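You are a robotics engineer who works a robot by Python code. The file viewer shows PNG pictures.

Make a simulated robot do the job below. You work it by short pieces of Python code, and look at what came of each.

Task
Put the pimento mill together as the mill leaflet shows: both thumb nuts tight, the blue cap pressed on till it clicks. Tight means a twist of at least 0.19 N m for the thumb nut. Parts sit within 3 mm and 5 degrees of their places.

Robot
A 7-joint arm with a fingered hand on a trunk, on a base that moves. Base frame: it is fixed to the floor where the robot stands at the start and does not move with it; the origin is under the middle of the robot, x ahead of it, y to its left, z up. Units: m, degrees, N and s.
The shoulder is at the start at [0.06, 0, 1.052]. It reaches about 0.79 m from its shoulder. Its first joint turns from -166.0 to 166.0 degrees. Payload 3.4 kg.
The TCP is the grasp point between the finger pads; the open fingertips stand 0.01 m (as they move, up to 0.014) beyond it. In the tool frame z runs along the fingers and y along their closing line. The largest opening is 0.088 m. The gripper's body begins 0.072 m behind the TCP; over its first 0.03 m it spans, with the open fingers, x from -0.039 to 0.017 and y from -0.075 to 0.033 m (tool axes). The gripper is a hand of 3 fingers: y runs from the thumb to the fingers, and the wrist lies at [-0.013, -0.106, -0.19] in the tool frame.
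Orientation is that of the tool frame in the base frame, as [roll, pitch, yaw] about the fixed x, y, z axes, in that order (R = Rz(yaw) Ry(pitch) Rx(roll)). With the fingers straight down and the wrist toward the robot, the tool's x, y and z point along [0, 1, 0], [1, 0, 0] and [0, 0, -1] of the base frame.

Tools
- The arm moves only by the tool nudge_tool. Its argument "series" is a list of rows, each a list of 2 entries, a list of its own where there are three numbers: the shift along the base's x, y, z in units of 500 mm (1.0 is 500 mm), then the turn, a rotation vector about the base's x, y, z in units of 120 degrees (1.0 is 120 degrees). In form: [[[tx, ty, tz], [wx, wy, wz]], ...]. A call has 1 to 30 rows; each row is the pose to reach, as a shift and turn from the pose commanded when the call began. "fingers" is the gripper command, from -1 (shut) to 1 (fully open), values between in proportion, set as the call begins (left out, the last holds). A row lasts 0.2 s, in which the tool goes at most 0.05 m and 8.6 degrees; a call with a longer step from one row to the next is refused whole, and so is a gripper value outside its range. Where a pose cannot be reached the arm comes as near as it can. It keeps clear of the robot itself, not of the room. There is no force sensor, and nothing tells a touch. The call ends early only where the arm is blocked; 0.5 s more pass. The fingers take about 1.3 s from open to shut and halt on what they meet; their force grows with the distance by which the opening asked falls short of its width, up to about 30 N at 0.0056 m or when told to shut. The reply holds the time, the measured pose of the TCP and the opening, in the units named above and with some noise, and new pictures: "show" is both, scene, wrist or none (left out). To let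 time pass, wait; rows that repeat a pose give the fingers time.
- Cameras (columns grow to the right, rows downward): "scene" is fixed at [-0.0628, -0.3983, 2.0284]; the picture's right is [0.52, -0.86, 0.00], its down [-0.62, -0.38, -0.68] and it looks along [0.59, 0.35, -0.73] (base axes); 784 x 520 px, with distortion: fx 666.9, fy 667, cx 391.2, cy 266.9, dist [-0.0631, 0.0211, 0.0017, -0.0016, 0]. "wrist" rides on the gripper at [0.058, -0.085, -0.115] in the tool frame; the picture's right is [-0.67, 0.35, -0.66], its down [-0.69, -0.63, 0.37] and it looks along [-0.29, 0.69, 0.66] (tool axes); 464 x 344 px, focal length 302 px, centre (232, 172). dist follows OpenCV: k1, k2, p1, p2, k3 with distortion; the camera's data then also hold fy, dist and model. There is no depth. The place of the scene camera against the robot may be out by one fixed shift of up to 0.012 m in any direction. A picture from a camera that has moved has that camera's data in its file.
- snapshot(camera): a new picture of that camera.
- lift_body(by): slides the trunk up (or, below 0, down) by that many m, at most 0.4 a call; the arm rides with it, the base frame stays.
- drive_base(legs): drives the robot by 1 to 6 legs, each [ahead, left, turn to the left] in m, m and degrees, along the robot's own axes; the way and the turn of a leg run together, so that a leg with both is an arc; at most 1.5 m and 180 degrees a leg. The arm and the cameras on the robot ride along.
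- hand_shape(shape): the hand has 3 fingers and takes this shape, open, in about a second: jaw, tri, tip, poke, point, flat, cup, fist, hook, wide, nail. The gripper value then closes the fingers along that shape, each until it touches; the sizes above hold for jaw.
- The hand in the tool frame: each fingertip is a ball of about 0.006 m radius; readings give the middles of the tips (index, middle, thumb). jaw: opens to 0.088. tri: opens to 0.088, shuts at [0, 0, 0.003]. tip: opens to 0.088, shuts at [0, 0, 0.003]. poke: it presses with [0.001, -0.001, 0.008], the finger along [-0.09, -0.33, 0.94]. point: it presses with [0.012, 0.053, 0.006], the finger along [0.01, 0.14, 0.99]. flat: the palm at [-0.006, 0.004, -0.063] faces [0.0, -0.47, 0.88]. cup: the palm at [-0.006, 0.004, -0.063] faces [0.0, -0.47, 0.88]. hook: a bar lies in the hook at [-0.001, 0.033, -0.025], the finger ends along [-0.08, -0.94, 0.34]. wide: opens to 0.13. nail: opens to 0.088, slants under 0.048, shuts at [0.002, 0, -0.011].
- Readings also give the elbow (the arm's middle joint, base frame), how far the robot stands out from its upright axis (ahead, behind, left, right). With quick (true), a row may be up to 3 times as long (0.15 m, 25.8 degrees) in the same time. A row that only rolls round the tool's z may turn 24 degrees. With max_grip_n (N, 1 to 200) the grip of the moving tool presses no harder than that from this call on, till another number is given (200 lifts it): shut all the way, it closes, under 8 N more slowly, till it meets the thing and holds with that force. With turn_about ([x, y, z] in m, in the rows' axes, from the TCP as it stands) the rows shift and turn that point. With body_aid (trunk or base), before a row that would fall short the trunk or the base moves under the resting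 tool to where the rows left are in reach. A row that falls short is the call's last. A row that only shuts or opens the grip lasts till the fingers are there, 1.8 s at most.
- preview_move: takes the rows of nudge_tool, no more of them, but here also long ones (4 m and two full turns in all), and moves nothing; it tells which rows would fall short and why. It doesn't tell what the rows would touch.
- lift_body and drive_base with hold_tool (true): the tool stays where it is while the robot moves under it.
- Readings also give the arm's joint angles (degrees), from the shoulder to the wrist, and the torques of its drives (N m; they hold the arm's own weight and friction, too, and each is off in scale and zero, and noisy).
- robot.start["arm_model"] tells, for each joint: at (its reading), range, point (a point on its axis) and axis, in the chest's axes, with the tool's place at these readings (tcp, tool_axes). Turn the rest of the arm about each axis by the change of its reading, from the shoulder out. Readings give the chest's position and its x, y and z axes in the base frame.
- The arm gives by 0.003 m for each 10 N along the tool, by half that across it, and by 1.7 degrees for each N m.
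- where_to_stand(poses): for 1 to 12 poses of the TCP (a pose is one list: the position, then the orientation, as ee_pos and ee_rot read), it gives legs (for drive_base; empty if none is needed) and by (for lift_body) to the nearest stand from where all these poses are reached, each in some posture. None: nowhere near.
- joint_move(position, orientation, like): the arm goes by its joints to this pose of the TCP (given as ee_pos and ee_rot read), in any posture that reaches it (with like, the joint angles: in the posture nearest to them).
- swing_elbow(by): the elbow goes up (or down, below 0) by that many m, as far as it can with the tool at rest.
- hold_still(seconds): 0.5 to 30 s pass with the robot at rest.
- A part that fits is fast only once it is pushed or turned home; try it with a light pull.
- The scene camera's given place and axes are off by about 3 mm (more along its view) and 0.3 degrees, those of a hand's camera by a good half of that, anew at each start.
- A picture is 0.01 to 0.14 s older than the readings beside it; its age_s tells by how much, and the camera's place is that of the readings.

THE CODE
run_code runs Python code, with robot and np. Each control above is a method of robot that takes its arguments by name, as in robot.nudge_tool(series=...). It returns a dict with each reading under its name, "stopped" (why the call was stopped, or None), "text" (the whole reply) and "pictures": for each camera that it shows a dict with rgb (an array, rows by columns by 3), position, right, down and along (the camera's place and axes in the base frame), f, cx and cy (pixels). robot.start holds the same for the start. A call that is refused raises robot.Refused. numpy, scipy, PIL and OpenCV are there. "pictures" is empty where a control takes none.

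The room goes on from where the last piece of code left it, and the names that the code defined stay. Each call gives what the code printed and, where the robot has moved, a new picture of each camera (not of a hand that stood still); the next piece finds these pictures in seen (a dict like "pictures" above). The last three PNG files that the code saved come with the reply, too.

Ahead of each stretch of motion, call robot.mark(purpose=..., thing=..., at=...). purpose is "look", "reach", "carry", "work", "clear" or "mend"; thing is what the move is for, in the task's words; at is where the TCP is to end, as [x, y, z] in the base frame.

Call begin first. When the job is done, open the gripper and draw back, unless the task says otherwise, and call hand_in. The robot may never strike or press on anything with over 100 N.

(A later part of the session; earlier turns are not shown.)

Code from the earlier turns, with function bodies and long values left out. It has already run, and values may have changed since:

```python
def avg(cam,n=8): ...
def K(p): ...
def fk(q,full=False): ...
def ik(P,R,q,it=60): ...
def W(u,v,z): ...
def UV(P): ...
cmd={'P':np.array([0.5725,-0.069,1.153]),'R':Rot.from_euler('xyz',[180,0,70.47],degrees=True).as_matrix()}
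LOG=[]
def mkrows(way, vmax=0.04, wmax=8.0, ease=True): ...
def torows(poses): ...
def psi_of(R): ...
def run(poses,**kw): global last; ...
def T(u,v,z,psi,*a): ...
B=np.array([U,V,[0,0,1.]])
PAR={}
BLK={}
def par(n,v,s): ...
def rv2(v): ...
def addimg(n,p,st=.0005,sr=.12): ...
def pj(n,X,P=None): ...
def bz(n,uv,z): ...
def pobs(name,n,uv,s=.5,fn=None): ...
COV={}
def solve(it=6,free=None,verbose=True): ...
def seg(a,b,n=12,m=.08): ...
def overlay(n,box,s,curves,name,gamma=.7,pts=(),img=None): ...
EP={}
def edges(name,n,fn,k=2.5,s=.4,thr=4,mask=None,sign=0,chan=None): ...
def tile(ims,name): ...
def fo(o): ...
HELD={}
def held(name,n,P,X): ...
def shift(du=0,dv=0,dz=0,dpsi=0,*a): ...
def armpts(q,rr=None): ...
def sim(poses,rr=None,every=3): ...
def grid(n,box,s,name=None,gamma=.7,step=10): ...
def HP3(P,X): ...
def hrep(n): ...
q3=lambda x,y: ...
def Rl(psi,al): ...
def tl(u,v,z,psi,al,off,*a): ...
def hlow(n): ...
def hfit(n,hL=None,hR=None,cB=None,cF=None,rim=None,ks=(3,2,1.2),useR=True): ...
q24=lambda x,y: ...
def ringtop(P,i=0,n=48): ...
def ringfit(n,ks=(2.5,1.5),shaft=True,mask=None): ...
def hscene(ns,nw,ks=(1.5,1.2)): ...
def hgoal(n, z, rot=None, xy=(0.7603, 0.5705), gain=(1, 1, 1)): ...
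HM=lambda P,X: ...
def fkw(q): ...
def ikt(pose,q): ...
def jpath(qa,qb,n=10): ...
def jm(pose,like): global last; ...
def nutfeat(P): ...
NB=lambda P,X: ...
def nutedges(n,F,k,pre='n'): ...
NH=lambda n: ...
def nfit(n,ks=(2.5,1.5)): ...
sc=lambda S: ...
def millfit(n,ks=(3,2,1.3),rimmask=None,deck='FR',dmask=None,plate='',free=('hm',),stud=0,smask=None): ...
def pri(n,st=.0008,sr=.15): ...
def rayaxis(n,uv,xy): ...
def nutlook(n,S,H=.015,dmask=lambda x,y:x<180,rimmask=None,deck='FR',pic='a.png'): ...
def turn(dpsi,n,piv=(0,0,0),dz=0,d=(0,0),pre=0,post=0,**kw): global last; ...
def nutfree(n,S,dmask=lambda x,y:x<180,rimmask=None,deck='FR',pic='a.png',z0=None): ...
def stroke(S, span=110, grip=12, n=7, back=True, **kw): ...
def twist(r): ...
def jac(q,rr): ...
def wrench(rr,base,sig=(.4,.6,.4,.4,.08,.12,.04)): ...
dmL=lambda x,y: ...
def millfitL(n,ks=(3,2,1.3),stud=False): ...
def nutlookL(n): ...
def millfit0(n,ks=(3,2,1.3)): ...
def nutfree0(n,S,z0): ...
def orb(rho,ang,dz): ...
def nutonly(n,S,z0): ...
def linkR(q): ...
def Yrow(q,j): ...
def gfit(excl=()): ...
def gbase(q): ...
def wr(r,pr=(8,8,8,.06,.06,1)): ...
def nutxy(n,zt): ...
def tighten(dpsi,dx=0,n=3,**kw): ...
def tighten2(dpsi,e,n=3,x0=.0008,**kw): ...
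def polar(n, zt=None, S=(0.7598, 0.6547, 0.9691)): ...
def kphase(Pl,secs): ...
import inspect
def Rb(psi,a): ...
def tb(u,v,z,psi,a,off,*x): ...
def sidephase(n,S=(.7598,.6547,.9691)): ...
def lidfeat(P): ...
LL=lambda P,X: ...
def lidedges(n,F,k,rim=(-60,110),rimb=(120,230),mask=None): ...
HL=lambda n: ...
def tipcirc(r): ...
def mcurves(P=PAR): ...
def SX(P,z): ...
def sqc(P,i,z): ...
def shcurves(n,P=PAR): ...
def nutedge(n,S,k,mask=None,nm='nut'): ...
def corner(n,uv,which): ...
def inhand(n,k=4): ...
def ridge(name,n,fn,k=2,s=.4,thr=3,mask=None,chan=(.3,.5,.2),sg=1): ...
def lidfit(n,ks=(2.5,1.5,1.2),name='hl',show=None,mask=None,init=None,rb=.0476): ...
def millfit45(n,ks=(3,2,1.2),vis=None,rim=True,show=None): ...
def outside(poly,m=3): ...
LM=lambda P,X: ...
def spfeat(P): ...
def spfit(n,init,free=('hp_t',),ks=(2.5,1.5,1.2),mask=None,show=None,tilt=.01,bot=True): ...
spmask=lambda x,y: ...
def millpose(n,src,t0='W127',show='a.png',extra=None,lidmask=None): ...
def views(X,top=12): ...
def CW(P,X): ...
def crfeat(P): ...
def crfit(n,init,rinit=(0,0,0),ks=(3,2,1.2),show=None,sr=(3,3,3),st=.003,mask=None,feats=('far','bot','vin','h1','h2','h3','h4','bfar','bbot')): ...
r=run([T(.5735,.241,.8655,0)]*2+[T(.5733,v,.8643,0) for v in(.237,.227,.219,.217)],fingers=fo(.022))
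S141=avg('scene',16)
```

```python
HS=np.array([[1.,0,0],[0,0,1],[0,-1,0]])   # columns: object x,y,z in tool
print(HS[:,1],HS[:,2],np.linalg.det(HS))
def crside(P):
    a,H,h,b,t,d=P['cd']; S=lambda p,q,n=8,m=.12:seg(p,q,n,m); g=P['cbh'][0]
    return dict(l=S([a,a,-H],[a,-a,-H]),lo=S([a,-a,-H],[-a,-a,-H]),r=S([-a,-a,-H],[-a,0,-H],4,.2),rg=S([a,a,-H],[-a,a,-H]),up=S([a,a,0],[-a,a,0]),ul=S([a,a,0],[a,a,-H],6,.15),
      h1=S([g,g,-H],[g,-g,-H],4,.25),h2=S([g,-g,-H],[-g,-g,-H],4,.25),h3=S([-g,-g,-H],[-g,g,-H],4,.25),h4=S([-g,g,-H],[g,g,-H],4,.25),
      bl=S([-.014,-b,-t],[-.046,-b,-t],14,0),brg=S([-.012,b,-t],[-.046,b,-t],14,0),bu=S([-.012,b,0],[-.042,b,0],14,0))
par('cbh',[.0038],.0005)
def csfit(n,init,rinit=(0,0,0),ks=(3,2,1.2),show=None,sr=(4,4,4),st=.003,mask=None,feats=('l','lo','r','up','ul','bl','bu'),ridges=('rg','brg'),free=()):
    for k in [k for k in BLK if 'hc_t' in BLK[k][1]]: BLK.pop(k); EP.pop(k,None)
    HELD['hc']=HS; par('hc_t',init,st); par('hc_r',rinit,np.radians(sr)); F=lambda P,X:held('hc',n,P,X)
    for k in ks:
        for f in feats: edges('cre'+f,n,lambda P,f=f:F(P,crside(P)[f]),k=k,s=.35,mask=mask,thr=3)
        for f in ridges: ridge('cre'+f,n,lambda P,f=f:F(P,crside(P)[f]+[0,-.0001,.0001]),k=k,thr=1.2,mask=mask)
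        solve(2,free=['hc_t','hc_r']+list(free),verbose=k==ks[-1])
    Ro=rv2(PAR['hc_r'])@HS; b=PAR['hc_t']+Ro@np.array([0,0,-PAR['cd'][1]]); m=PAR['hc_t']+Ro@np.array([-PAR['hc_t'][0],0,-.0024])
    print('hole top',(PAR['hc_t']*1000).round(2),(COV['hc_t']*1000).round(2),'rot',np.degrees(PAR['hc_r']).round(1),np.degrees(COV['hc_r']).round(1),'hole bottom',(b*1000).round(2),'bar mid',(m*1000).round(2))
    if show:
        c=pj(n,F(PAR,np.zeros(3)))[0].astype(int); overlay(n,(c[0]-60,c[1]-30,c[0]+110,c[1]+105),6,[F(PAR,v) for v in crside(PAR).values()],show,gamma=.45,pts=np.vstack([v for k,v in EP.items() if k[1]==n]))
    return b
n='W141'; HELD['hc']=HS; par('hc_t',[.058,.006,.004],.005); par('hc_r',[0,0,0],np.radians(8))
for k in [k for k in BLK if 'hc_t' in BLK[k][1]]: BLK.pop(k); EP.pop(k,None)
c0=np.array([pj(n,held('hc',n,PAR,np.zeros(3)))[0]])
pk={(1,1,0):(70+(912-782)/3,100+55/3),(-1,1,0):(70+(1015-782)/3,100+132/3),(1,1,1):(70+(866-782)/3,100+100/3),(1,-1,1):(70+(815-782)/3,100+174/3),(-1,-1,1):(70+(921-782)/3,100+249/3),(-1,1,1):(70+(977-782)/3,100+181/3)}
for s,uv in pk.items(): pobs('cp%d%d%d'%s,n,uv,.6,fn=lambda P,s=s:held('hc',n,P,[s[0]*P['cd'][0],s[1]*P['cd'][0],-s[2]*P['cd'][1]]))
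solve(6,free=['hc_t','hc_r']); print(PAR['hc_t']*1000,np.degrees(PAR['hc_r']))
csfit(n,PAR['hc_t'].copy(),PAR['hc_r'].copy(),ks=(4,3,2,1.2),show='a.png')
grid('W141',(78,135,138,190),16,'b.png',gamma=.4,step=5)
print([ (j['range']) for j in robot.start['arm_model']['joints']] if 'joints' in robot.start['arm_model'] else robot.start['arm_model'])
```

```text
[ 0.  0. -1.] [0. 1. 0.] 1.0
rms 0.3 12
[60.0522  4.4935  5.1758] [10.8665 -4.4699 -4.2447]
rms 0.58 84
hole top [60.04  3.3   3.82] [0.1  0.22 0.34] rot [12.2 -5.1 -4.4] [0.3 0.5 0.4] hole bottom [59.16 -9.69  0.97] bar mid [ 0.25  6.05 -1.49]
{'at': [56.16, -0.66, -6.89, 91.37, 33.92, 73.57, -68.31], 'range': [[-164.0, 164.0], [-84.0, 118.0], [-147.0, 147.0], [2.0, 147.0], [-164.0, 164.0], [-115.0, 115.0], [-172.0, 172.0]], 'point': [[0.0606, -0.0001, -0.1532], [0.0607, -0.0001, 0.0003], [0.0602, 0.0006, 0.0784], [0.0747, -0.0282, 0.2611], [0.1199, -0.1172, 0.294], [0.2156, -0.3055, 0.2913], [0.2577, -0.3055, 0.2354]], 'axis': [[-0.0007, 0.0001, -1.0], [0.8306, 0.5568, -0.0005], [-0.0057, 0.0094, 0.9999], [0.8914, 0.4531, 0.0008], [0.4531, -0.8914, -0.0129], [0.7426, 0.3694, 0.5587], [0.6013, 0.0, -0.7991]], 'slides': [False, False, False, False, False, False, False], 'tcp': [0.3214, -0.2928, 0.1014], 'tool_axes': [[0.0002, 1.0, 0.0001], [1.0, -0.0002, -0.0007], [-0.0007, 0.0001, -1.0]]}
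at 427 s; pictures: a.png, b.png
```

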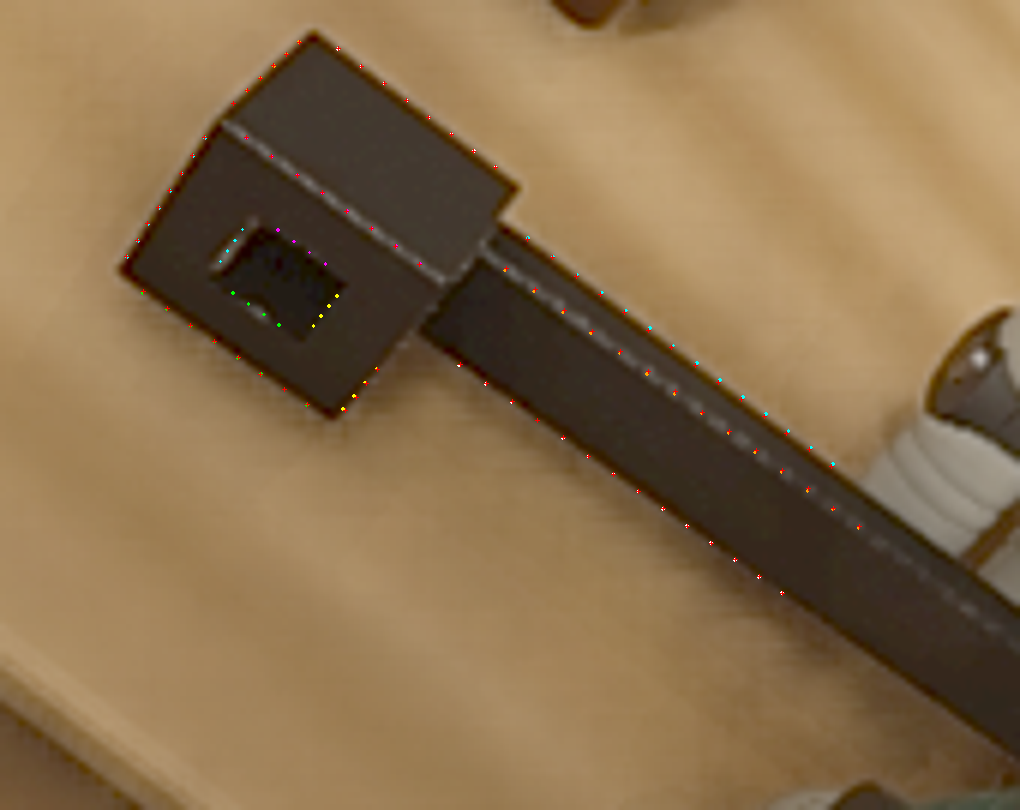

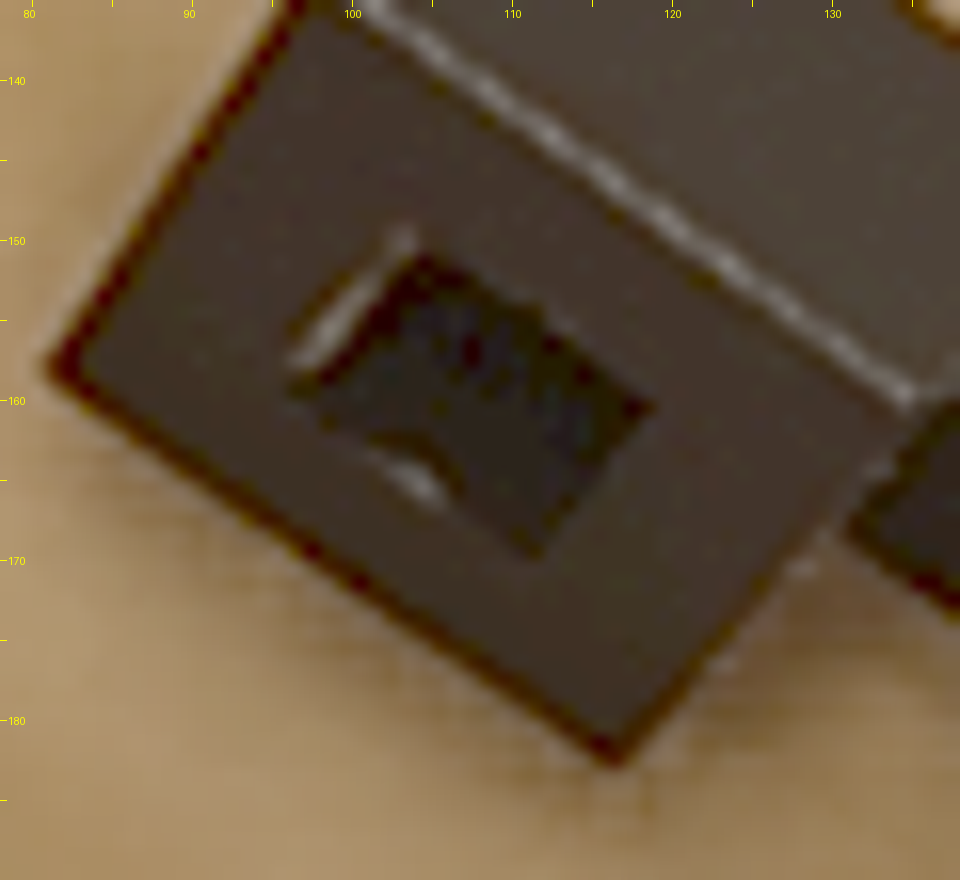

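```python
hx=np.array([.059,0.0019,.0027])   # hole top in tool when gripped
def hp(u,v,z,psi,al,*a): return tl(u,v,z,psi,al,(0,0,0),*a)
pre=tl(.7595,.5698,1.075,-31.7,-90,hx); seat=tl(.7595,.5698,1.0425,-31.7,-90,hx); fin=tl(.7595,.5698,1.0425,0,-90,hx)
print(UV(pre[0]),UV(seat[0]),UV(fin[0]))
way=[hp(.579,.218,.868,4,12),hp(.585,.215,.90,4,8),hp(.66,.20,.935,2,-15),hp(.745,.22,.995,0,-52),hp(.785,.32,1.06,-8,-85),hp(.755,.46,1.085,-24,-90),pre,seat,fin]
poses=mkrows(way,vmax=.045,wmax=8); print(len(poses)); qq=sim(poses,every=2)
print(robot.preview_move(series=torows(poses[:30]))['text'])
```

```text
[0.7262 0.521  1.0731] [0.7262 0.521  1.0406] [0.7568 0.5108 1.0406]
25
1 [ 26.  13. -20. 131.  52.  30. -94.] True elbow [0.375 0.369 1.299] wrist [0.512 0.201 1.074]
3 [  29.    8.  -20.  129.   65.   35. -104.] True elbow [0.357 0.375 1.305] wrist [0.506 0.191 1.102]
5 [  33.   12.  -17.  128.   91.   41. -125.] True elbow [0.368 0.365 1.301] wrist [0.508 0.183 1.089]
7 [  34.   14.  -14.  130.  113.   52. -143.] True elbow [0.376 0.359 1.297] wrist [0.509 0.193 1.067]
9 [  34.   20.  -11.  129.  130.   66. -154.] True elbow [0.399 0.347 1.285] wrist [0.524 0.204 1.037]
11 [  30.   23.   -5.  133.  148.   81. -166.] True elbow [0.416 0.349 1.278] wrist [0.541 0.251 1.008]
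13 [  19.   29.   -3.  132.  164.   97. -172.] False elbow [0.448 0.367 1.264] wrist [0.569 0.31  0.982]
14 [  19.   31.    4.  131.  164.  104. -172.] False elbow [0.457 0.368 1.258] wrist [0.582 0.343 0.973]
15 [  18.   27.   13.  138.  164.  106. -172.] False elbow [0.445 0.381 1.269] wrist [0.563 0.399 0.98 ]
16 [  20.   24.   27.  145.  164.  109. -172.] False elbow [0.431 0.387 1.278] wrist [0.535 0.449 0.99 ]
17 [  24.   22.   41.  147.  164.  113. -172.] False elbow [0.422 0.391 1.284] wrist [0.519 0.489 1.004]
18 [  26.   22.   53.  147.  164.  115. -172.] False elbow [0.42  0.393 1.285] wrist [0.505 0.527 1.016]
19 [  23.   26.   59.  147.  164.  115. -172.] False elbow [0.432 0.396 1.279] wrist [0.486 0.557 1.016]
20 [  17.   32.   51.  147.  164.  115. -172.] False elbow [0.459 0.399 1.261] wrist [0.482 0.553 0.991]
21 [  14.   33.   43.  147.  164.  115. -172.] False elbow [0.465 0.404 1.257] wrist [0.488 0.536 0.975]
22 [   9.   34.   33.  145.  164.  115. -172.] False elbow [0.471 0.411 1.253] wrist [0.501 0.518 0.961]
23 [   3.   35.   21.  140.  164.  115. -172.] False elbow [0.478 0.421 1.247] wrist [0.531 0.5   0.949]
24 [   1.   36.   16.  138.  164.  115. -172.] False elbow [0.481 0.425 1.244] wrist [0.545 0.489 0.945]
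every row is in reach
fingertips at the last pose, as now bent (base frame): [[0.889, 0.235, 1.058], [0.883, 0.222, 1.058], [0.886, 0.229, 1.023]]
at 427 s; pictures: scene, wrist
```

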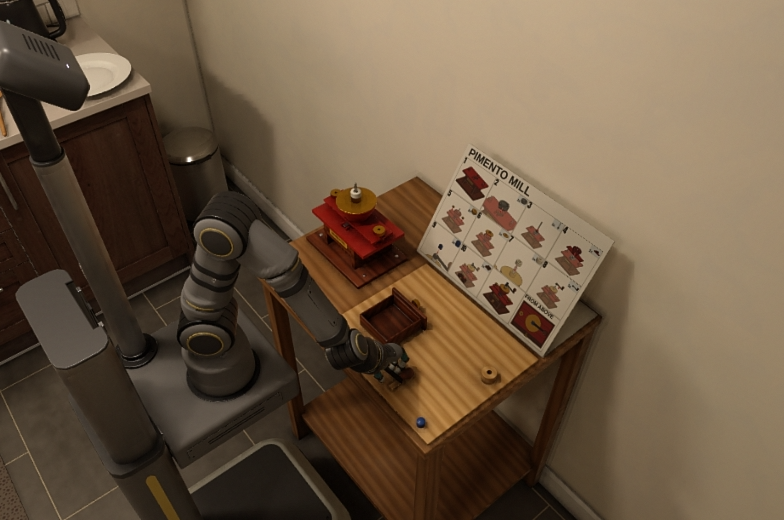

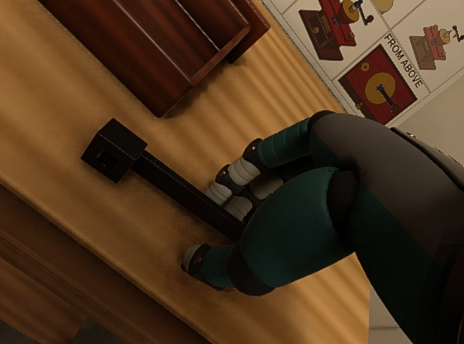

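```python
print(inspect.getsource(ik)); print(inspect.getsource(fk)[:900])
rr_=LOG[-1]['r']; Cc=np.array(rr_['chest axes']).T; cpp=np.array(rr_['chest position'])
lim=np.array(robot.start['arm_model']['range'])
def sols(pose,N=150,dz=0,seed=0):
    rng=np.random.default_rng(seed); out=[]
    for _ in range(N):
        q0_=rng.uniform(lim[:,0]*.9,lim[:,1]*.9); q0_[1]=abs(q0_[1])*.8; q0_[3]=rng.uniform(80,140)
        q,ok=ik(Cc.T@(pose[0]-cpp-[0,0,dz]),Cc.T@pose[1],q0_,120)
        if ok: out.append(q)
    return out
for nm,p in(('pre',pre),('fin',fin)):
    ss=[q for q in sols(p,120) if q[1]>0]; ss.sort(key=lambda q:(q[5]>0,q[2])); print(nm,len(ss))
    for q in ss[::max(1,len(ss)//14)]: a=armpts(q); print('  ',q.round(),'margin',np.minimum(q-lim[:,0],lim[:,1]-q).min().round(),'elbow',a[3].round(3),a[4].round(3),'wrist',a[5].round(3))
```

```text
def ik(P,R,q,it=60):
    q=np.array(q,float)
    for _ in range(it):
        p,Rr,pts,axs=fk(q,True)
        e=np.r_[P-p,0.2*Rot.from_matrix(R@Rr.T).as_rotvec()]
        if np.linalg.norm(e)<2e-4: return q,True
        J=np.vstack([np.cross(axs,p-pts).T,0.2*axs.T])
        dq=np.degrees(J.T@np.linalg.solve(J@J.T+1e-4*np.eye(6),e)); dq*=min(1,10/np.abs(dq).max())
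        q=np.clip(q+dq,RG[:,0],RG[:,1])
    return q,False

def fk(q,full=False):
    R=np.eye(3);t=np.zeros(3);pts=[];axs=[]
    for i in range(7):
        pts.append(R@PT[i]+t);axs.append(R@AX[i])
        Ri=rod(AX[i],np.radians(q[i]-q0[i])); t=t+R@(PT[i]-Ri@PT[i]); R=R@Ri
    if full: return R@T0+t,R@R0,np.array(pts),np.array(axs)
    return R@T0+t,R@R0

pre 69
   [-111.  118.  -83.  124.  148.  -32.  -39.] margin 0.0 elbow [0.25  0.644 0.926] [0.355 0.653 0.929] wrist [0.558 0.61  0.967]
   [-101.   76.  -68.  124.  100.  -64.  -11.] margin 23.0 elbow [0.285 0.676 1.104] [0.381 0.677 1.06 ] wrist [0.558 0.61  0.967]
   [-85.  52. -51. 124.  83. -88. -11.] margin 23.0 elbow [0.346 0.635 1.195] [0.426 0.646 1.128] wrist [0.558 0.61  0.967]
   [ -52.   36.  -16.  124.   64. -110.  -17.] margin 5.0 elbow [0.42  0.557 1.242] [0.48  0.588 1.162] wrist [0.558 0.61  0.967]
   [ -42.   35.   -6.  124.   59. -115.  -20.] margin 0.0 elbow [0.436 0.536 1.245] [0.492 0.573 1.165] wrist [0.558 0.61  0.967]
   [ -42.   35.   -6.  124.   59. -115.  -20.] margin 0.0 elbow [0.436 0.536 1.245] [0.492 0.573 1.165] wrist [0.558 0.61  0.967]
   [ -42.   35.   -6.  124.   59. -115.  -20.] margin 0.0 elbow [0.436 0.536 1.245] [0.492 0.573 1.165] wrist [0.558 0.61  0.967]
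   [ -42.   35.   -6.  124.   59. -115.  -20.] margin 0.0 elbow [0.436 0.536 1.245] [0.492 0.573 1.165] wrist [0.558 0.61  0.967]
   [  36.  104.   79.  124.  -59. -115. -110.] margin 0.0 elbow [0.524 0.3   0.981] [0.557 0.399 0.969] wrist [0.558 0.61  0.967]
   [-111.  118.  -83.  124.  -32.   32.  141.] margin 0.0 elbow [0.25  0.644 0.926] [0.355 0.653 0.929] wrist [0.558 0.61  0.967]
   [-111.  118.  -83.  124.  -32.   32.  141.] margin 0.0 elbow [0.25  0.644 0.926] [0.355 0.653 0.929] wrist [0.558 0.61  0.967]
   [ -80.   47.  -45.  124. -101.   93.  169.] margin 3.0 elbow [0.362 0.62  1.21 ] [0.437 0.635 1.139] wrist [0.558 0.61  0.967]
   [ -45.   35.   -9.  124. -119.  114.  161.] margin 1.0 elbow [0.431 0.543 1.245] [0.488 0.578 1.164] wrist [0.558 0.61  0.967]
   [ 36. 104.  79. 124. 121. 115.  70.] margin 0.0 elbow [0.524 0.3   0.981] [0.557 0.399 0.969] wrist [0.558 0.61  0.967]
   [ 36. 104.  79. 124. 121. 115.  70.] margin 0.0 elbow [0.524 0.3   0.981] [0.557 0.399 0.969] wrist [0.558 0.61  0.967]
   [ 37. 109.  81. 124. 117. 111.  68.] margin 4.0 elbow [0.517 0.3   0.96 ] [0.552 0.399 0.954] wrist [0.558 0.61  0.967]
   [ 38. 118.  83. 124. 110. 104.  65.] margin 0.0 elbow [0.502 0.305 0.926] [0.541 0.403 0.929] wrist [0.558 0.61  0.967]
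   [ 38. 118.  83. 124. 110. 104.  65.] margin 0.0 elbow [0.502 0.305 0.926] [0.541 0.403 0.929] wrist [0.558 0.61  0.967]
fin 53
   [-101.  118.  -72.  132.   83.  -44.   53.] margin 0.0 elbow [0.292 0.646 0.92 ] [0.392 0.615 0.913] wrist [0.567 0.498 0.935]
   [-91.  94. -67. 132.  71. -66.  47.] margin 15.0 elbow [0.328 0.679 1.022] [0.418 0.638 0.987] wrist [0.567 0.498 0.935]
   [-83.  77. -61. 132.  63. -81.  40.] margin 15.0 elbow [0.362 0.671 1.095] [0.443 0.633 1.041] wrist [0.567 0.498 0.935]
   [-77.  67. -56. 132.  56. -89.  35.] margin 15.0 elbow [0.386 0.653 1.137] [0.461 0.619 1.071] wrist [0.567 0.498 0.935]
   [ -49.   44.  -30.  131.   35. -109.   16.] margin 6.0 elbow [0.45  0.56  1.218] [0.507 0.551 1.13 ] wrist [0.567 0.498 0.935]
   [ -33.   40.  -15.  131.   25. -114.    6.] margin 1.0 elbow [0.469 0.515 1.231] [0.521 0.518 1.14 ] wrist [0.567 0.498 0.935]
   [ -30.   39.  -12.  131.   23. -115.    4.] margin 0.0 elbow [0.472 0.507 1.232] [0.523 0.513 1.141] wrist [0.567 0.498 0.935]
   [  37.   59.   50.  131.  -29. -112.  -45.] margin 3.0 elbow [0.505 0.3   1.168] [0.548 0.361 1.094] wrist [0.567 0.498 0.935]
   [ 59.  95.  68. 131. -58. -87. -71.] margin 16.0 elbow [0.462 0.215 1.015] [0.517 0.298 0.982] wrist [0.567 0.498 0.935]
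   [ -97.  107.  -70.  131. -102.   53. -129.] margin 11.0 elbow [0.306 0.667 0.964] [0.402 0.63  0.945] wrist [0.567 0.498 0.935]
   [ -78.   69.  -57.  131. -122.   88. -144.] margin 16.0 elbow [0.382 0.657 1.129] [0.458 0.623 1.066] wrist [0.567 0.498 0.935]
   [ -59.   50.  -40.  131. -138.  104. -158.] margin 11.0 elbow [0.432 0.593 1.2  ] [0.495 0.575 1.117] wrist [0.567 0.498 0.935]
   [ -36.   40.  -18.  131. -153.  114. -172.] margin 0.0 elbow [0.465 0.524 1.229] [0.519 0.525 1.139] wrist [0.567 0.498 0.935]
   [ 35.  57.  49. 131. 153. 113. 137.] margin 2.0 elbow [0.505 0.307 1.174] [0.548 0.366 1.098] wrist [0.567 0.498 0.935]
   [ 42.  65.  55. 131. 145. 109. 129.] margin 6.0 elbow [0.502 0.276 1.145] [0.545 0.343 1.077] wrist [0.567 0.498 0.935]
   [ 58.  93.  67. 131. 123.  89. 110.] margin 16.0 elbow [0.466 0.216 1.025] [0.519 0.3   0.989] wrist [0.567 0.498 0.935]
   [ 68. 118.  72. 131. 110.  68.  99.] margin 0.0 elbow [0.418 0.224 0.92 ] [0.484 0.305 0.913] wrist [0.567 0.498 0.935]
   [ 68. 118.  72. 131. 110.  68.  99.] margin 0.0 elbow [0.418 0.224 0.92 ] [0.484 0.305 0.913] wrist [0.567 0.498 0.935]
at 427 s; pictures: none, as the robot has not moved
```

```python
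way=[hp(.579,.218,.868,4,12),hp(.585,.215,.90,4,8),hp(.68,.25,.955,4,0),hp(.775,.36,1.04,2,0),hp(.79,.44,1.08,-3,-12),hp(.785,.47,1.09,-12,-50),hp(.755,.495,1.085,-24,-80),pre,seat,fin]
poses=mkrows(way,vmax=.045,wmax=8); print(len(poses)); qq=sim(poses,every=2)
print(robot.preview_move(series=torows(poses[:30]))['text'])
```

```text
27
1 [ 26.  13. -20. 131.  52.  30. -94.] True elbow [0.376 0.369 1.299] wrist [0.513 0.201 1.075]
3 [ 23.   7. -19. 126.  50.  33. -84.] True elbow [0.355 0.385 1.307] wrist [0.538 0.212 1.122]
5 [ 16.   6. -16. 119.  45.  31. -69.] True elbow [0.358 0.394 1.308] wrist [0.59  0.248 1.158]
7 [  6.   6. -13. 110.  27.  32. -40.] True elbow [0.362 0.405 1.307] wrist [0.64  0.308 1.203]
9 [ -5.   5. -11. 105.  11.  29. -14.] True elbow [0.358 0.417 1.309] wrist [0.659 0.38  1.236]
11 [-13.  -2.  -8. 113. -31.  15.  34.] True elbow [0.329 0.421 1.313] wrist [0.629 0.445 1.229]
13 [  -9.   -5.    2.  125. -119.   20.  127.] True elbow [0.314 0.422 1.315] wrist [0.594 0.473 1.185]
15 [ -13.   -1.    4.  133. -138.   45.  150.] True elbow [0.329 0.428 1.313] wrist [0.574 0.5   1.134]
17 [ -17.    8.    7.  135. -138.   74.  154.] True elbow [0.368 0.444 1.305] wrist [0.56  0.535 1.077]
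19 [ -21.   22.    8.  132. -136.  100.  157.] True elbow [0.42  0.47  1.281] wrist [0.561 0.564 1.019]
21 [ -43.   37.   -7.  124. -119.  115.  162.] False elbow [0.439 0.543 1.239] wrist [0.558 0.61  0.957]
23 [ -39.   40.   -8.  128. -131.  115.  172.] False elbow [0.456 0.537 1.229] wrist [0.555 0.57  0.935]
24 [ -28.   39.   -2.  130. -145.  115.  172.] False elbow [0.471 0.507 1.233] wrist [0.557 0.541 0.935]
25 [ -16.   39.    4.  131. -161.  115.  172.] False elbow [0.484 0.472 1.234] wrist [0.562 0.512 0.935]
26 [ -14.   38.    2.  132. -164.  115.  172.] False elbow [0.484 0.467 1.235] wrist [0.566 0.498 0.935]
every row is in reach
fingertips at the last pose, as now bent (base frame): [[0.889, 0.235, 1.058], [0.883, 0.222, 1.058], [0.886, 0.229, 1.023]]
at 427 s; pictures: scene, wrist
```

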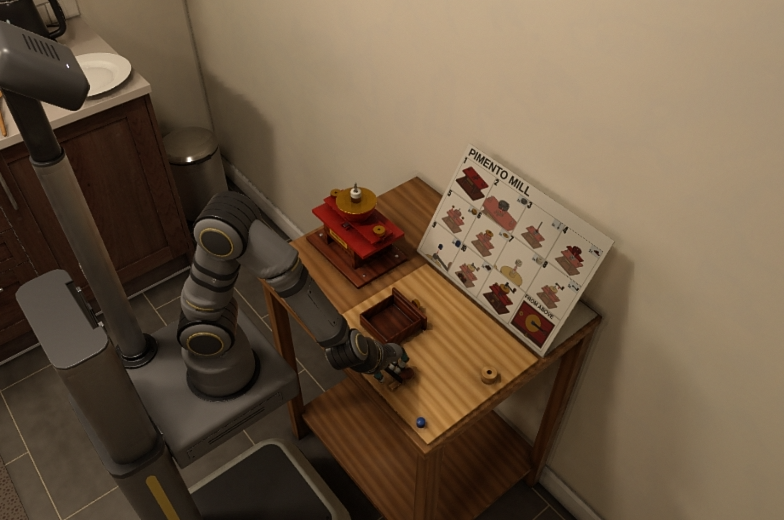

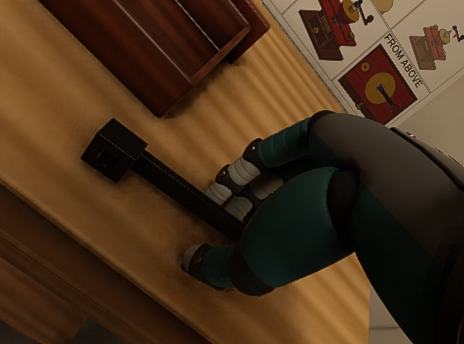

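```python
def showj(qa,qb,N=11):
    for f in np.linspace(0,1,N):
        q=qa+(qb-qa)*f; p,R,pts,_=fk(q,True); P=B@(Cc@p+cpp); Rw=B@Cc@R; a=armpts(q)
        print('%.1f'%f,'tcp',P.round(3),'hub',(P+Rw@hx).round(3),'y',Rw[:,1].round(2),'cam',(P+Rw@np.array([.058,-.085,-.115])).round(3),'wrist',a[5].round(3),'elbow',a[3].round(2))
pa=hp(.60,.22,.93,4,8); qa,ok=ik(Cc.T@(pa[0]-cpp),Cc.T@pa[1],np.array(LOG[-1]['r']['joint angles']),300); print(qa.round(),ok)
pb=tl(.7595,.5698,1.095,-31.7,-90,hx); qb,ok=ik(Cc.T@(pb[0]-cpp),Cc.T@pb[1],np.array([-75,43,-40,124,78,-94,-12.]),300); print(qb.round(),ok)
showj(qa,qb)
```

```text
[ 26.   4. -19. 127.  41.  36. -79.] True
[-78.  41. -43. 125.  74. -96. -15.] True
0.0 tcp [0.6  0.22 0.93] hub [0.597 0.279 0.927] y [ 0.99  0.07 -0.14] cam [0.528 0.273 1.056] wrist [0.523 0.202 1.133] elbow [0.34 0.39 1.31]
0.1 tcp [0.641 0.225 0.915] hub [0.645 0.283 0.907] y [ 0.99 -0.05 -0.1 ] cam [0.571 0.296 1.032] wrist [0.556 0.233 1.115] elbow [0.36 0.39 1.31]
0.2 tcp [0.677 0.234 0.905] hub [0.688 0.291 0.892] y [ 0.99 -0.15 -0.04] cam [0.609 0.323 1.011] wrist [0.583 0.27  1.098] elbow [0.38 0.4  1.3 ]
0.3 tcp [0.71  0.248 0.902] hub [0.726 0.302 0.884] y [ 0.97 -0.24  0.07] cam [0.642 0.353 0.992] wrist [0.604 0.311 1.081] elbow [0.4  0.41 1.3 ]
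0.4 tcp [0.737 0.266 0.906] hub [0.76  0.317 0.885] y [ 0.93 -0.3   0.2 ] cam [0.668 0.384 0.977] wrist [0.618 0.355 1.065] elbow [0.41 0.43 1.29]
0.5 tcp [0.759 0.29  0.919] hub [0.788 0.337 0.897] y [ 0.88 -0.32  0.36] cam [0.688 0.418 0.968] wrist [0.624 0.401 1.049] elbow [0.42 0.46 1.28]
0.6 tcp [0.776 0.321 0.942] hub [0.809 0.365 0.921] y [ 0.79 -0.29  0.54] cam [0.702 0.455 0.965] wrist [0.624 0.447 1.035] elbow [0.43 0.49 1.27]
0.7 tcp [0.783 0.36  0.973] hub [0.82  0.403 0.955] y [ 0.66 -0.23  0.71] cam [0.707 0.494 0.968] wrist [0.616 0.491 1.021] elbow [0.42 0.52 1.26]
0.8 tcp [0.78  0.407 1.01 ] hub [0.819 0.45  0.998] y [ 0.48 -0.15  0.86] cam [0.703 0.537 0.977] wrist [0.603 0.534 1.009] elbow [0.41 0.55 1.25]
0.9 tcp [0.762 0.462 1.052] hub [0.8   0.507 1.046] y [ 0.26 -0.06  0.96] cam [0.687 0.583 0.991] wrist [0.583 0.574 0.997] elbow [0.39 0.57 1.24]
1.0 tcp [0.726 0.521 1.093] hub [0.76  0.57  1.095] y [-0.  0.  1.] cam [0.659 0.631 1.008] wrist [0.558 0.61  0.987] elbow [0.37 0.6  1.23]
at 427 s; pictures: none, as the robot has not moved
```

```python
def ikq(p,q): return ik(Cc.T@(p[0]-cpp),Cc.T@p[1],np.array(q,float),400)
pa=hp(.62,.23,.985,4,4); qa,ok=ikq(pa,[24,4,-19,122,36,38,-70]); print(qa.round(),ok)
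pb=hp(.755,.43,1.12,-22,-90); qb,ok=ikq(pb,[-70,45,-50,128,60,-94,10.]); print(qb.round(),ok)
showj(qa,qb)
q=qb
for p in [tl(.7595,.5698,1.075,-31.7,-90,hx),seat,tl(.7595,.5698,1.0425,-15,-90,hx),fin,hp(.70,.511,1.0406,0,-90)]:
    q,ok=ikq(p,q); print(q.round(),ok,armpts(q)[3].round(2))
```

```text
[ 24.  -2. -19. 123.  36.  41. -71.] True
[-72.  38. -59. 135.  50. -89.   6.] True
0.0 tcp [0.62  0.23  0.985] hub [0.618 0.289 0.982] y [ 1.    0.07 -0.07] cam [0.539 0.282 1.106] wrist [0.529 0.211 1.182] elbow [0.32 0.4  1.31]
0.1 tcp [0.65  0.23  0.961] hub [0.656 0.288 0.955] y [ 1.   -0.07 -0.04] cam [0.575 0.299 1.077] wrist [0.553 0.233 1.156] elbow [0.34 0.4  1.31]
0.2 tcp [0.677 0.231 0.941] hub [0.691 0.287 0.933] y [ 0.98 -0.21  0.01] cam [0.607 0.316 1.049] wrist [0.573 0.26  1.131] elbow [0.36 0.4  1.31]
0.3 tcp [0.7   0.233 0.929] hub [0.721 0.287 0.917] y [ 0.94 -0.31  0.1 ] cam [0.634 0.335 1.025] wrist [0.588 0.289 1.107] elbow [0.38 0.41 1.3 ]
0.4 tcp [0.721 0.237 0.926] hub [0.748 0.288 0.912] y [ 0.9  -0.39  0.22] cam [0.656 0.353 1.005] wrist [0.598 0.32  1.086] elbow [0.39 0.42 1.3 ]
0.5 tcp [0.74  0.246 0.934] hub [0.772 0.293 0.919] y [ 0.83 -0.41  0.38] cam [0.673 0.372 0.992] wrist [0.603 0.351 1.067] elbow [0.41 0.44 1.29]
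0.6 tcp [0.757 0.26  0.954] hub [0.793 0.305 0.94 ] y [ 0.74 -0.39  0.55] cam [0.686 0.394 0.987] wrist [0.604 0.382 1.051] elbow [0.41 0.47 1.28]
0.7 tcp [0.77  0.285 0.985] hub [0.808 0.329 0.974] y [ 0.61 -0.31  0.72] cam [0.694 0.419 0.99 ] wrist [0.601 0.411 1.037] elbow [0.42 0.49 1.28]
0.8 tcp [0.777 0.321 1.026] hub [0.815 0.366 1.019] y [ 0.45 -0.21  0.87] cam [0.695 0.449 1.001] wrist [0.594 0.439 1.026] elbow [0.41 0.52 1.27]
0.9 tcp [0.774 0.37  1.072] hub [0.807 0.419 1.071] y [ 0.24 -0.09  0.97] cam [0.688 0.486 1.017] wrist [0.585 0.465 1.019] elbow [0.4  0.55 1.26]
1.0 tcp [0.755 0.43  1.12 ] hub [0.78  0.484 1.122] y [-0.  0.  1.] cam [0.67  0.527 1.035] wrist [0.574 0.489 1.014] elbow [0.38 0.58 1.25]
[-78.  46. -43. 124.  77. -95. -12.] True [0.37 0.61 1.21]
[-75.  52. -39. 122.  81. -95.  -8.] True [0.38 0.63 1.19]
[-74.  54. -45. 130.  65. -94.  12.] True [0.39 0.63 1.19]
[-70.  58. -50. 132.  50. -97.  30.] True [0.41 0.63 1.17]
[ -76.   54.  -47.  143.   55. -102.   31.] True [0.38 0.63 1.19]
at 427 s; pictures: none, as the robot has not moved
```

```python
pa=hp(.69,.21,1.02,4,0); qa,ok=ikq(pa,[24,8,-19,110,36,38,-60]); print(qa.round(),ok)
pb=hp(.75,.44,1.115,-24,-90); qb,ok=ikq(pb,[-70,42,-52,134,52,-94,5.]); print(qb.round(),ok)
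showj(qa,qb)
way=[hp(.579,.218,.868,4,12),hp(.585,.215,.90,4,8),pa]; sim(mkrows(way),every=1)
```

```text
[ 24.   8. -16. 107.  40.  44. -67.] True
[-71.  36. -55. 135.  53. -91.   2.] True
0.0 tcp [0.69 0.21 1.02] hub [0.688 0.269 1.017] y [1.   0.07 0.  ] cam [0.601 0.262 1.135] wrist [0.585 0.19  1.21 ] elbow [0.36 0.38 1.31]
0.1 tcp [0.721 0.218 0.992] hub [0.727 0.277 0.987] y [ 1.   -0.07  0.03] cam [0.637 0.287 1.102] wrist [0.609 0.221 1.179] elbow [0.38 0.39 1.3 ]
0.2 tcp [0.746 0.228 0.97 ] hub [0.76  0.285 0.962] y [ 0.98 -0.19  0.09] cam [0.666 0.313 1.071] wrist [0.627 0.256 1.15 ] elbow [0.39 0.4  1.3 ]
0.3 tcp [0.766 0.239 0.955] hub [0.786 0.294 0.944] y [ 0.94 -0.29  0.18] cam [0.689 0.339 1.044] wrist [0.638 0.293 1.123] elbow [0.4  0.41 1.29]
0.4 tcp [0.78  0.252 0.948] hub [0.807 0.303 0.936] y [ 0.89 -0.35  0.29] cam [0.705 0.365 1.022] wrist [0.643 0.33  1.098] elbow [0.42 0.43 1.29]
0.5 tcp [0.791 0.266 0.953] hub [0.822 0.315 0.94 ] y [ 0.82 -0.38  0.44] cam [0.716 0.391 1.006] wrist [0.641 0.366 1.076] elbow [0.42 0.45 1.28]
0.6 tcp [0.797 0.286 0.969] hub [0.832 0.332 0.957] y [ 0.72 -0.36  0.6 ] cam [0.72  0.416 0.997] wrist [0.634 0.401 1.056] elbow [0.43 0.47 1.28]
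0.7 tcp [0.799 0.312 0.995] hub [0.836 0.357 0.986] y [ 0.59 -0.29  0.75] cam [0.718 0.443 0.997] wrist [0.623 0.432 1.04 ] elbow [0.42 0.5  1.27]
0.8 tcp [0.793 0.346 1.031] hub [0.83  0.392 1.025] y [ 0.43 -0.2   0.88] cam [0.71  0.473 1.003] wrist [0.608 0.46  1.027] elbow [0.42 0.52 1.26]
0.9 tcp [0.778 0.389 1.072] hub [0.811 0.438 1.071] y [ 0.23 -0.09  0.97] cam [0.694 0.505 1.015] wrist [0.591 0.485 1.016] elbow [0.4  0.55 1.26]
1.0 tcp [0.75  0.44  1.115] hub [0.776 0.493 1.117] y [-0. -0.  1.] cam [0.669 0.54  1.03 ] wrist [0.571 0.506 1.009] elbow [0.38 0.57 1.25]
0 [  32.   11.  -19.  136.   72.   30. -114.] True elbow [0.366 0.366 1.301] wrist [0.481 0.203 1.061]
1 [ 27.  12. -20. 131.  54.  30. -96.] True elbow [0.374 0.369 1.3  ] wrist [0.509 0.201 1.073]
2 [ 26.   8. -22. 130.  49.  33. -91.] True elbow [0.358 0.378 1.305] wrist [0.509 0.197 1.099]
3 [ 24.   6. -22. 126.  46.  36. -85.] True elbow [0.352 0.383 1.307] wrist [0.523 0.195 1.124]
4 [ 23.   6. -21. 121.  44.  38. -79.] True elbow [0.351 0.385 1.308] wrist [0.541 0.194 1.149]
5 [ 22.   6. -21. 116.  42.  41. -74.] True elbow [0.353 0.386 1.308] wrist [0.558 0.192 1.174]
6 [ 21.   7. -20. 110.  41.  43. -70.] True elbow [0.358 0.386 1.307] wrist [0.576 0.191 1.198]
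7 [ 20.   8. -20. 107.  41.  45. -68.] True elbow [0.361 0.385 1.306] wrist [0.585 0.19  1.21 ]
at 427 s; pictures: none, as the robot has not moved
```

```python
def jeval(qa,qb):
    Ps=[];cl=9
    for f in np.linspace(0,1,21):
        q=qa+(qb-qa)*f; p,R=fk(q); P=B@(Cc@p+cpp); Rw=B@Cc@R; Ps.append(P)
        for X,rad in((hx,.015),((-.026,.025,0),.015),((.058,-.085,-.115),.03),((0,-.04,-.06),.025),((0,0,0),.015),((-.013,-.106,-.19),.05)):
            Y=P+Rw@np.array(X)
            d1=np.linalg.norm(np.maximum(0,np.abs(Y-[.76,.57,.89])-[.062,.104,.08])); d2=np.hypot(max(0,np.hypot(Y[0]-.76,Y[1]-.57)-.048),max(0,Y[2]-1.002)); d3=np.hypot(np.hypot(Y[0]-.76,Y[1]-.57),max(0,Y[2]-1.053))
            d4=np.linalg.norm(np.maximum(0,np.abs(Y-[.68,.32,.87])-[.068,.057,.023])); d5=(.87+(Y[2]-.85)*.3-Y[0]); cl=min(cl,min(d1,d2,d3,d4,d5,Y[2]-.85)-rad)
    Ps=np.array(Ps); return min(Ps[0,2],Ps[-1,2])-Ps[:,2].min(),cl
res=[]
for (u,v,z,al) in[(.69,.21,1.0,0),(.70,.21,.99,-20),(.72,.22,1.0,-30),(.72,.25,1.0,-20),(.74,.25,1.01,-35),(.70,.21,.97,-30)]:
    pa=hp(u,v,z,4,al); qa=np.array(LOG[-1]['r']['joint angles'])
    for p in mkrows([hp(.585,.215,.90,4,8),pa]): qa,ok=ikq(p,qa)
    for (u2,v2,z2,ps) in[(.75,.44,1.115,-24),(.755,.42,1.13,-20),(.74,.46,1.13,-28)]:
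        pb=hp(u2,v2,z2,ps,-90); qb,ok2=ikq(pb,[-70,42,-52,134,52,-94,5.]); d,c=jeval(qa,qb); print((u,v,z,al),(u2,v2,z2,ps),qa.round(),ok,ok2,'dip %.3f clear %.3f'%(d,c))
```

```text
(0.69, 0.21, 1.0, 0) (0.75, 0.44, 1.115, -24) [ 22.   9. -18. 109.  43.  42. -71.] True True dip 0.062 clear -0.001
(0.69, 0.21, 1.0, 0) (0.755, 0.42, 1.13, -20) [ 22.   9. -18. 109.  43.  42. -71.] True True dip 0.058 clear 0.019
(0.69, 0.21, 1.0, 0) (0.74, 0.46, 1.13, -28) [ 22.   9. -18. 109.  43.  42. -71.] True True dip 0.049 clear 0.006
(0.7, 0.21, 0.99, -20) (0.75, 0.44, 1.115, -24) [  30.    8.  -15.  122.   86.   41. -115.] True True dip 0.106 clear -0.015
(0.7, 0.21, 0.99, -20) (0.755, 0.42, 1.13, -20) [  30.    8.  -15.  122.   86.   41. -115.] True True dip 0.102 clear -0.015
(0.7, 0.21, 0.99, -20) (0.74, 0.46, 1.13, -28) [  30.    8.  -15.  122.   86.   41. -115.] True True dip 0.094 clear -0.015
(0.72, 0.22, 1.0, -30) (0.75, 0.44, 1.115, -24) [  31.   10.  -14.  125.  103.   46. -130.] True True dip 0.138 clear -0.021
(0.72, 0.22, 1.0, -30) (0.755, 0.42, 1.13, -20) [  31.   10.  -14.  125.  103.   46. -130.] True True dip 0.133 clear -0.015
(0.72, 0.22, 1.0, -30) (0.74, 0.46, 1.13, -28) [  31.   10.  -14.  125.  103.   46. -130.] True True dip 0.127 clear -0.015
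(0.72, 0.25, 1.0, -20) (0.75, 0.44, 1.115, -24) [  25.    5.  -13.  124.   87.   34. -111.] True True dip 0.106 clear -0.015
(0.72, 0.25, 1.0, -20) (0.755, 0.42, 1.13, -20) [  25.    5.  -13.  124.   87.   34. -111.] True True dip 0.101 clear -0.015
(0.72, 0.25, 1.0, -20) (0.74, 0.46, 1.13, -28) [  25.    5.  -13.  124.   87.   34. -111.] True True dip 0.094 clear -0.015
(0.74, 0.25, 1.01, -35) (0.75, 0.44, 1.115, -24) [  27.    9.  -12.  128.  114.   46. -137.] True True dip 0.157 clear -0.029
(0.74, 0.25, 1.01, -35) (0.755, 0.42, 1.13, -20) [  27.    9.  -12.  128.  114.   46. -137.] True True dip 0.152 clear -0.023
(0.74, 0.25, 1.01, -35) (0.74, 0.46, 1.13, -28) [  27.    9.  -12.  128.  114.   46. -137.] True True dip 0.145 clear -0.017
(0.7, 0.21, 0.97, -30) (0.75, 0.44, 1.115, -24) [  34.   13.  -14.  127.  106.   51. -137.] True True dip 0.131 clear -0.043
(0.7, 0.21, 0.97, -30) (0.755, 0.42, 1.13, -20) [  34.   13.  -14.  127.  106.   51. -137.] True True dip 0.127 clear -0.039
(0.7, 0.21, 0.97, -30) (0.74, 0.46, 1.13, -28) [  34.   13.  -14.  127.  106.   51. -137.] True True dip 0.120 clear -0.033
at 427 s; pictures: none, as the robot has not moved
```

```python
for (u,v,z,ps0) in[(.72,.23,.98,-25),(.72,.25,1.0,-20),(.74,.27,1.0,-25),(.74,.30,1.01,-15),(.73,.26,1.0,-35)]:
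    pa=hp(u,v,z,ps0,0); qa=np.array(LOG[-1]['r']['joint angles']); qm=[]
    for p in mkrows([hp(.585,.215,.90,4,8),pa]): qa,ok=ikq(p,qa); qm.append(qa[1])
    for (u2,v2,z2,ps) in[(.75,.44,1.115,-24),(.74,.46,1.12,-28),(.73,.50,1.11,-31)]:
        pb=hp(u2,v2,z2,ps,-90); qb,ok2=ikq(pb,[-72,42,-52,132,58,-94,0.]); d,c=jeval(qa,qb); print((u,v,z,ps0),(u2,v2,z2,ps),qa.round(),'min q2 %.0f'%min(qm),ok,ok2,'dip %.3f clear %.3f'%(d,c))
```

```text
(0.72, 0.23, 0.98, -25) (0.75, 0.44, 1.115, -24) [  4.   9. -24. 114.  12.  21. -11.] min q2 6 True True dip 0.018 clear 0.013
(0.72, 0.23, 0.98, -25) (0.74, 0.46, 1.12, -28) [  4.   9. -24. 114.  12.  21. -11.] min q2 6 True True dip 0.012 clear 0.002
(0.72, 0.23, 0.98, -25) (0.73, 0.5, 1.11, -31) [  4.   9. -24. 114.  12.  21. -11.] min q2 6 True True dip 0.009 clear -0.017
(0.72, 0.25, 1.0, -20) (0.75, 0.44, 1.115, -24) [  8.   5. -18. 114.  11.  25. -13.] min q2 4 True True dip 0.031 clear 0.012
(0.72, 0.25, 1.0, -20) (0.74, 0.46, 1.12, -28) [  8.   5. -18. 114.  11.  25. -13.] min q2 4 True True dip 0.023 clear 0.001
(0.72, 0.25, 1.0, -20) (0.73, 0.5, 1.11, -31) [  8.   5. -18. 114.  11.  25. -13.] min q2 4 True True dip 0.019 clear -0.017
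(0.74, 0.27, 1.0, -25) (0.75, 0.44, 1.115, -24) [  1.   8. -20. 111.  -2.  25.   8.] min q2 4 True True dip 0.027 clear 0.006
(0.74, 0.27, 1.0, -25) (0.74, 0.46, 1.12, -28) [  1.   8. -20. 111.  -2.  25.   8.] min q2 4 True True dip 0.019 clear -0.002
(0.74, 0.27, 1.0, -25) (0.73, 0.5, 1.11, -31) [  1.   8. -20. 111.  -2.  25.   8.] min q2 4 True True dip 0.015 clear -0.011
(0.74, 0.3, 1.01, -15) (0.75, 0.44, 1.115, -24) [  5.   5. -13. 112.   6.  26.  -7.] min q2 2 True True dip 0.038 clear 0.006
(0.74, 0.3, 1.01, -15) (0.74, 0.46, 1.12, -28) [  5.   5. -13. 112.   6.  26.  -7.] min q2 2 True True dip 0.029 clear -0.005
(0.74, 0.3, 1.01, -15) (0.73, 0.5, 1.11, -31) [  5.   5. -13. 112.   6.  26.  -7.] min q2 2 True True dip 0.025 clear -0.015
(0.73, 0.26, 1.0, -35) (0.75, 0.44, 1.115, -24) [ -1.   7. -20. 112. -17.  27.  30.] min q2 3 True True dip 0.029 clear 0.006
(0.73, 0.26, 1.0, -35) (0.74, 0.46, 1.12, -28) [ -1.   7. -20. 112. -17.  27.  30.] min q2 3 True True dip 0.022 clear 0.001
(0.73, 0.26, 1.0, -35) (0.73, 0.5, 1.11, -31) [ -1.   7. -20. 112. -17.  27.  30.] min q2 3 True True dip 0.018 clear -0.004
at 427 s; pictures: none, as the robot has not moved
```

```python
pa=hp(.72,.22,.99,-25,0); qa=np.array([4,9,-24,114,12,21,-11.]); qa,ok=ikq(pa,qa)
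for (u2,v2,z2,ps) in[(.745,.40,1.125,-20),(.74,.42,1.13,-24),(.735,.41,1.12,-22)]:
    pb=hp(u2,v2,z2,ps,-90); qb,ok2=ikq(pb,[-72,42,-56,135,50,-92,5.]); print((u2,v2,z2,ps),qb.round(),ok2,np.round(jeval(qa,qb),3))
hx=np.array([.059,.0019,.002])
R1=cmd['R']@rv2(PAR['hc_r']); P1=cmd['P']+cmd['R']@PAR['hc_t']-R1@hx; print(UV(P1).round(4),psi_of(R1))
robot.mark(purpose='mend',thing='crank',at=P1.tolist())
r=run(mkrows([(P1,R1)],vmax=.003,wmax=4,ease=False),fingers=fo(.013)); print((np.array(r['fingertips'])*1000).round(1).tolist()); wr(r)
inhand('W142',8); csfit('W142',hx,ks=(4,3,2,1.2),show='a.png')
```

```text
(0.745, 0.4, 1.125, -20) [-70.  36. -63. 140.  42. -91.  13.] True [0.027 0.023]
(0.74, 0.42, 1.13, -24) [-75.  33. -62. 139.  49. -90.   4.] True [0.021 0.023]
(0.735, 0.41, 1.12, -22) [-72.  35. -61. 141.  47. -92.   9.] True [0.028 0.015]
[0.5802 0.2185 0.8675] 3.8770437291558153
t 428.0 cmd [0.5802 0.2185 0.8675] psi 3.9 err mm [-0.6 -0.1  0.2] deg [-0.   -0.18 -0.17] open 0.0128 
   q [23.4, 10.5, -20.3, 133.0, 49.6, 24.7, -92.1] tau [-0.07, -7.09, -0.39, -2.99, 0.08, -0.15, 0.12] chest z 1.0518
[[6.4, 12.2, 3.3], [-6.9, 12.3, 3.0], [-0.1, -12.7, 1.8]]
   applied F [-0.5  0.  -0.6] Mz -0.03 +- 0.05
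rms 0.75 84
hole top [59.02  2.39  2.34] [0.08 0.25 0.39] rot [-1.7 -0.  -0.3] [0.3 0.4 0.3] hole bottom [ 58.96 -10.94   2.74] bar mid [-0.01  0.25  2.38]
at 428 s; pictures: scene, wrist, a.png
```

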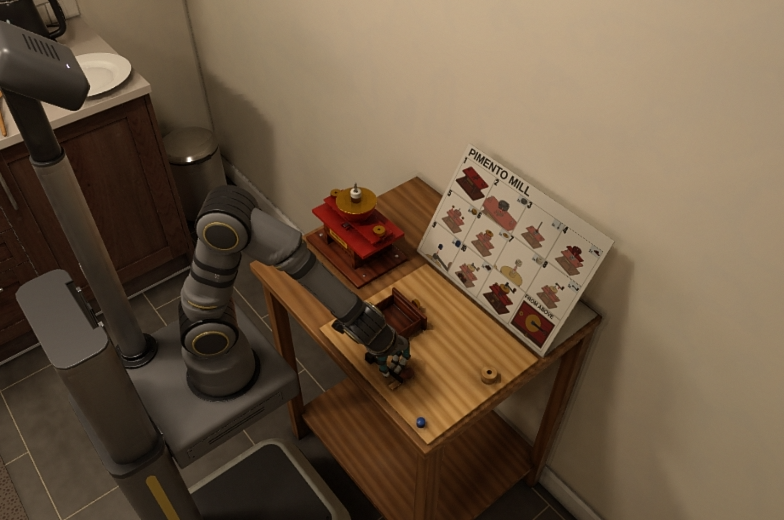

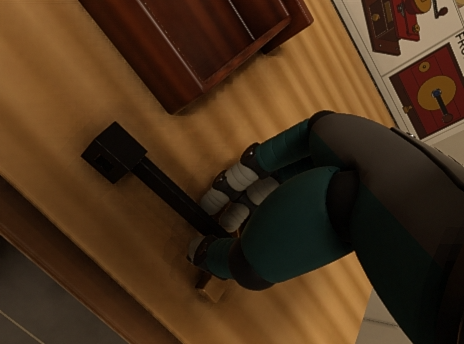

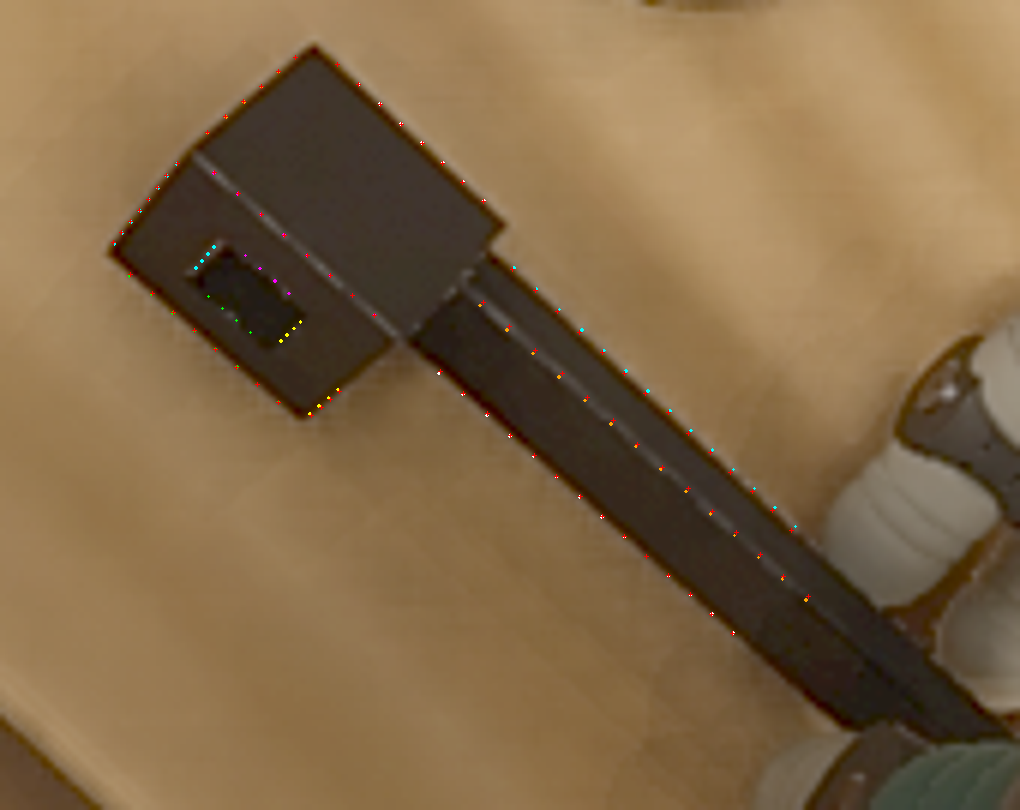

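```python
p0=(cmd['P'],cmd['R'])
r=run([p0]*2,fingers=-1,max_grip_n=12); print((np.array(r['fingertips'])*1000).round(1).tolist())
inhand('W143',4); csfit('W143',PAR['hc_t'].copy(),PAR['hc_r'].copy(),ks=(4,3,2,1.2),free=())
r=run([shift(dz=.003),shift(dz=.009),shift(dz=.015)]); print((np.array(r['fingertips'])*1000).round(1).tolist()); wr(r)
inhand('W144',4); csfit('W144',PAR['hc_t'].copy(),PAR['hc_r'].copy(),ks=(4,3,2,1.2),show='a.png')
```

```text
t 429.2 cmd [0.5802 0.2185 0.8675] psi 3.9 err mm [-0.8 -0.1  0.2] deg [-0.   -0.18 -0.17] open 0.0004 
   q [23.4, 10.4, -20.3, 133.0, 49.7, 24.7, -92.2] tau [0.17, -6.59, -0.27, -3.5, 0.15, -0.04, 0.03] chest z 1.0518
[[7.5, 4.7, 3.7], [-7.6, 6.7, 3.0], [-0.5, -5.9, 2.1]]
rms 1.13 41
hole top [57.78 -0.12 -0.16] [0.11 0.34 0.61] rot [12.   0.5  1.2] [0.8 0.5 0.5] hole bottom [ 58.06 -13.15  -2.92] bar mid [ 0.06 -3.74 -0.32]
t 430.4 cmd [0.5802 0.2185 0.8825] psi 3.9 err mm [-1.   1.1 -0.1] deg [-0.11 -0.09 -0.18] open 0.0002 
   q [21.8, 7.7, -21.8, 132.6, 43.7, 26.3, -86.0] tau [-0.38, -6.74, -0.38, -4.27, 0.11, 0.0, 0.05] chest z 1.0518
[[7.5, 4.7, 3.7], [-7.6, 6.7, 3.0], [0.4, -5.9, 2.1]]
   applied F [0.  0.3 1.5] Mz 0.08 +- 0.05
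rms 1.14 52
hole top [57.65 -2.99  0.84] [0.22 0.29 0.49] rot [29.9 -0.3 -0.6] [0.5 0.7 0.9] hole bottom [ 57.53 -14.54  -5.81] bar mid [-0.02 -4.42 -0.46]
at 430 s; pictures: scene, wrist, a.png
```

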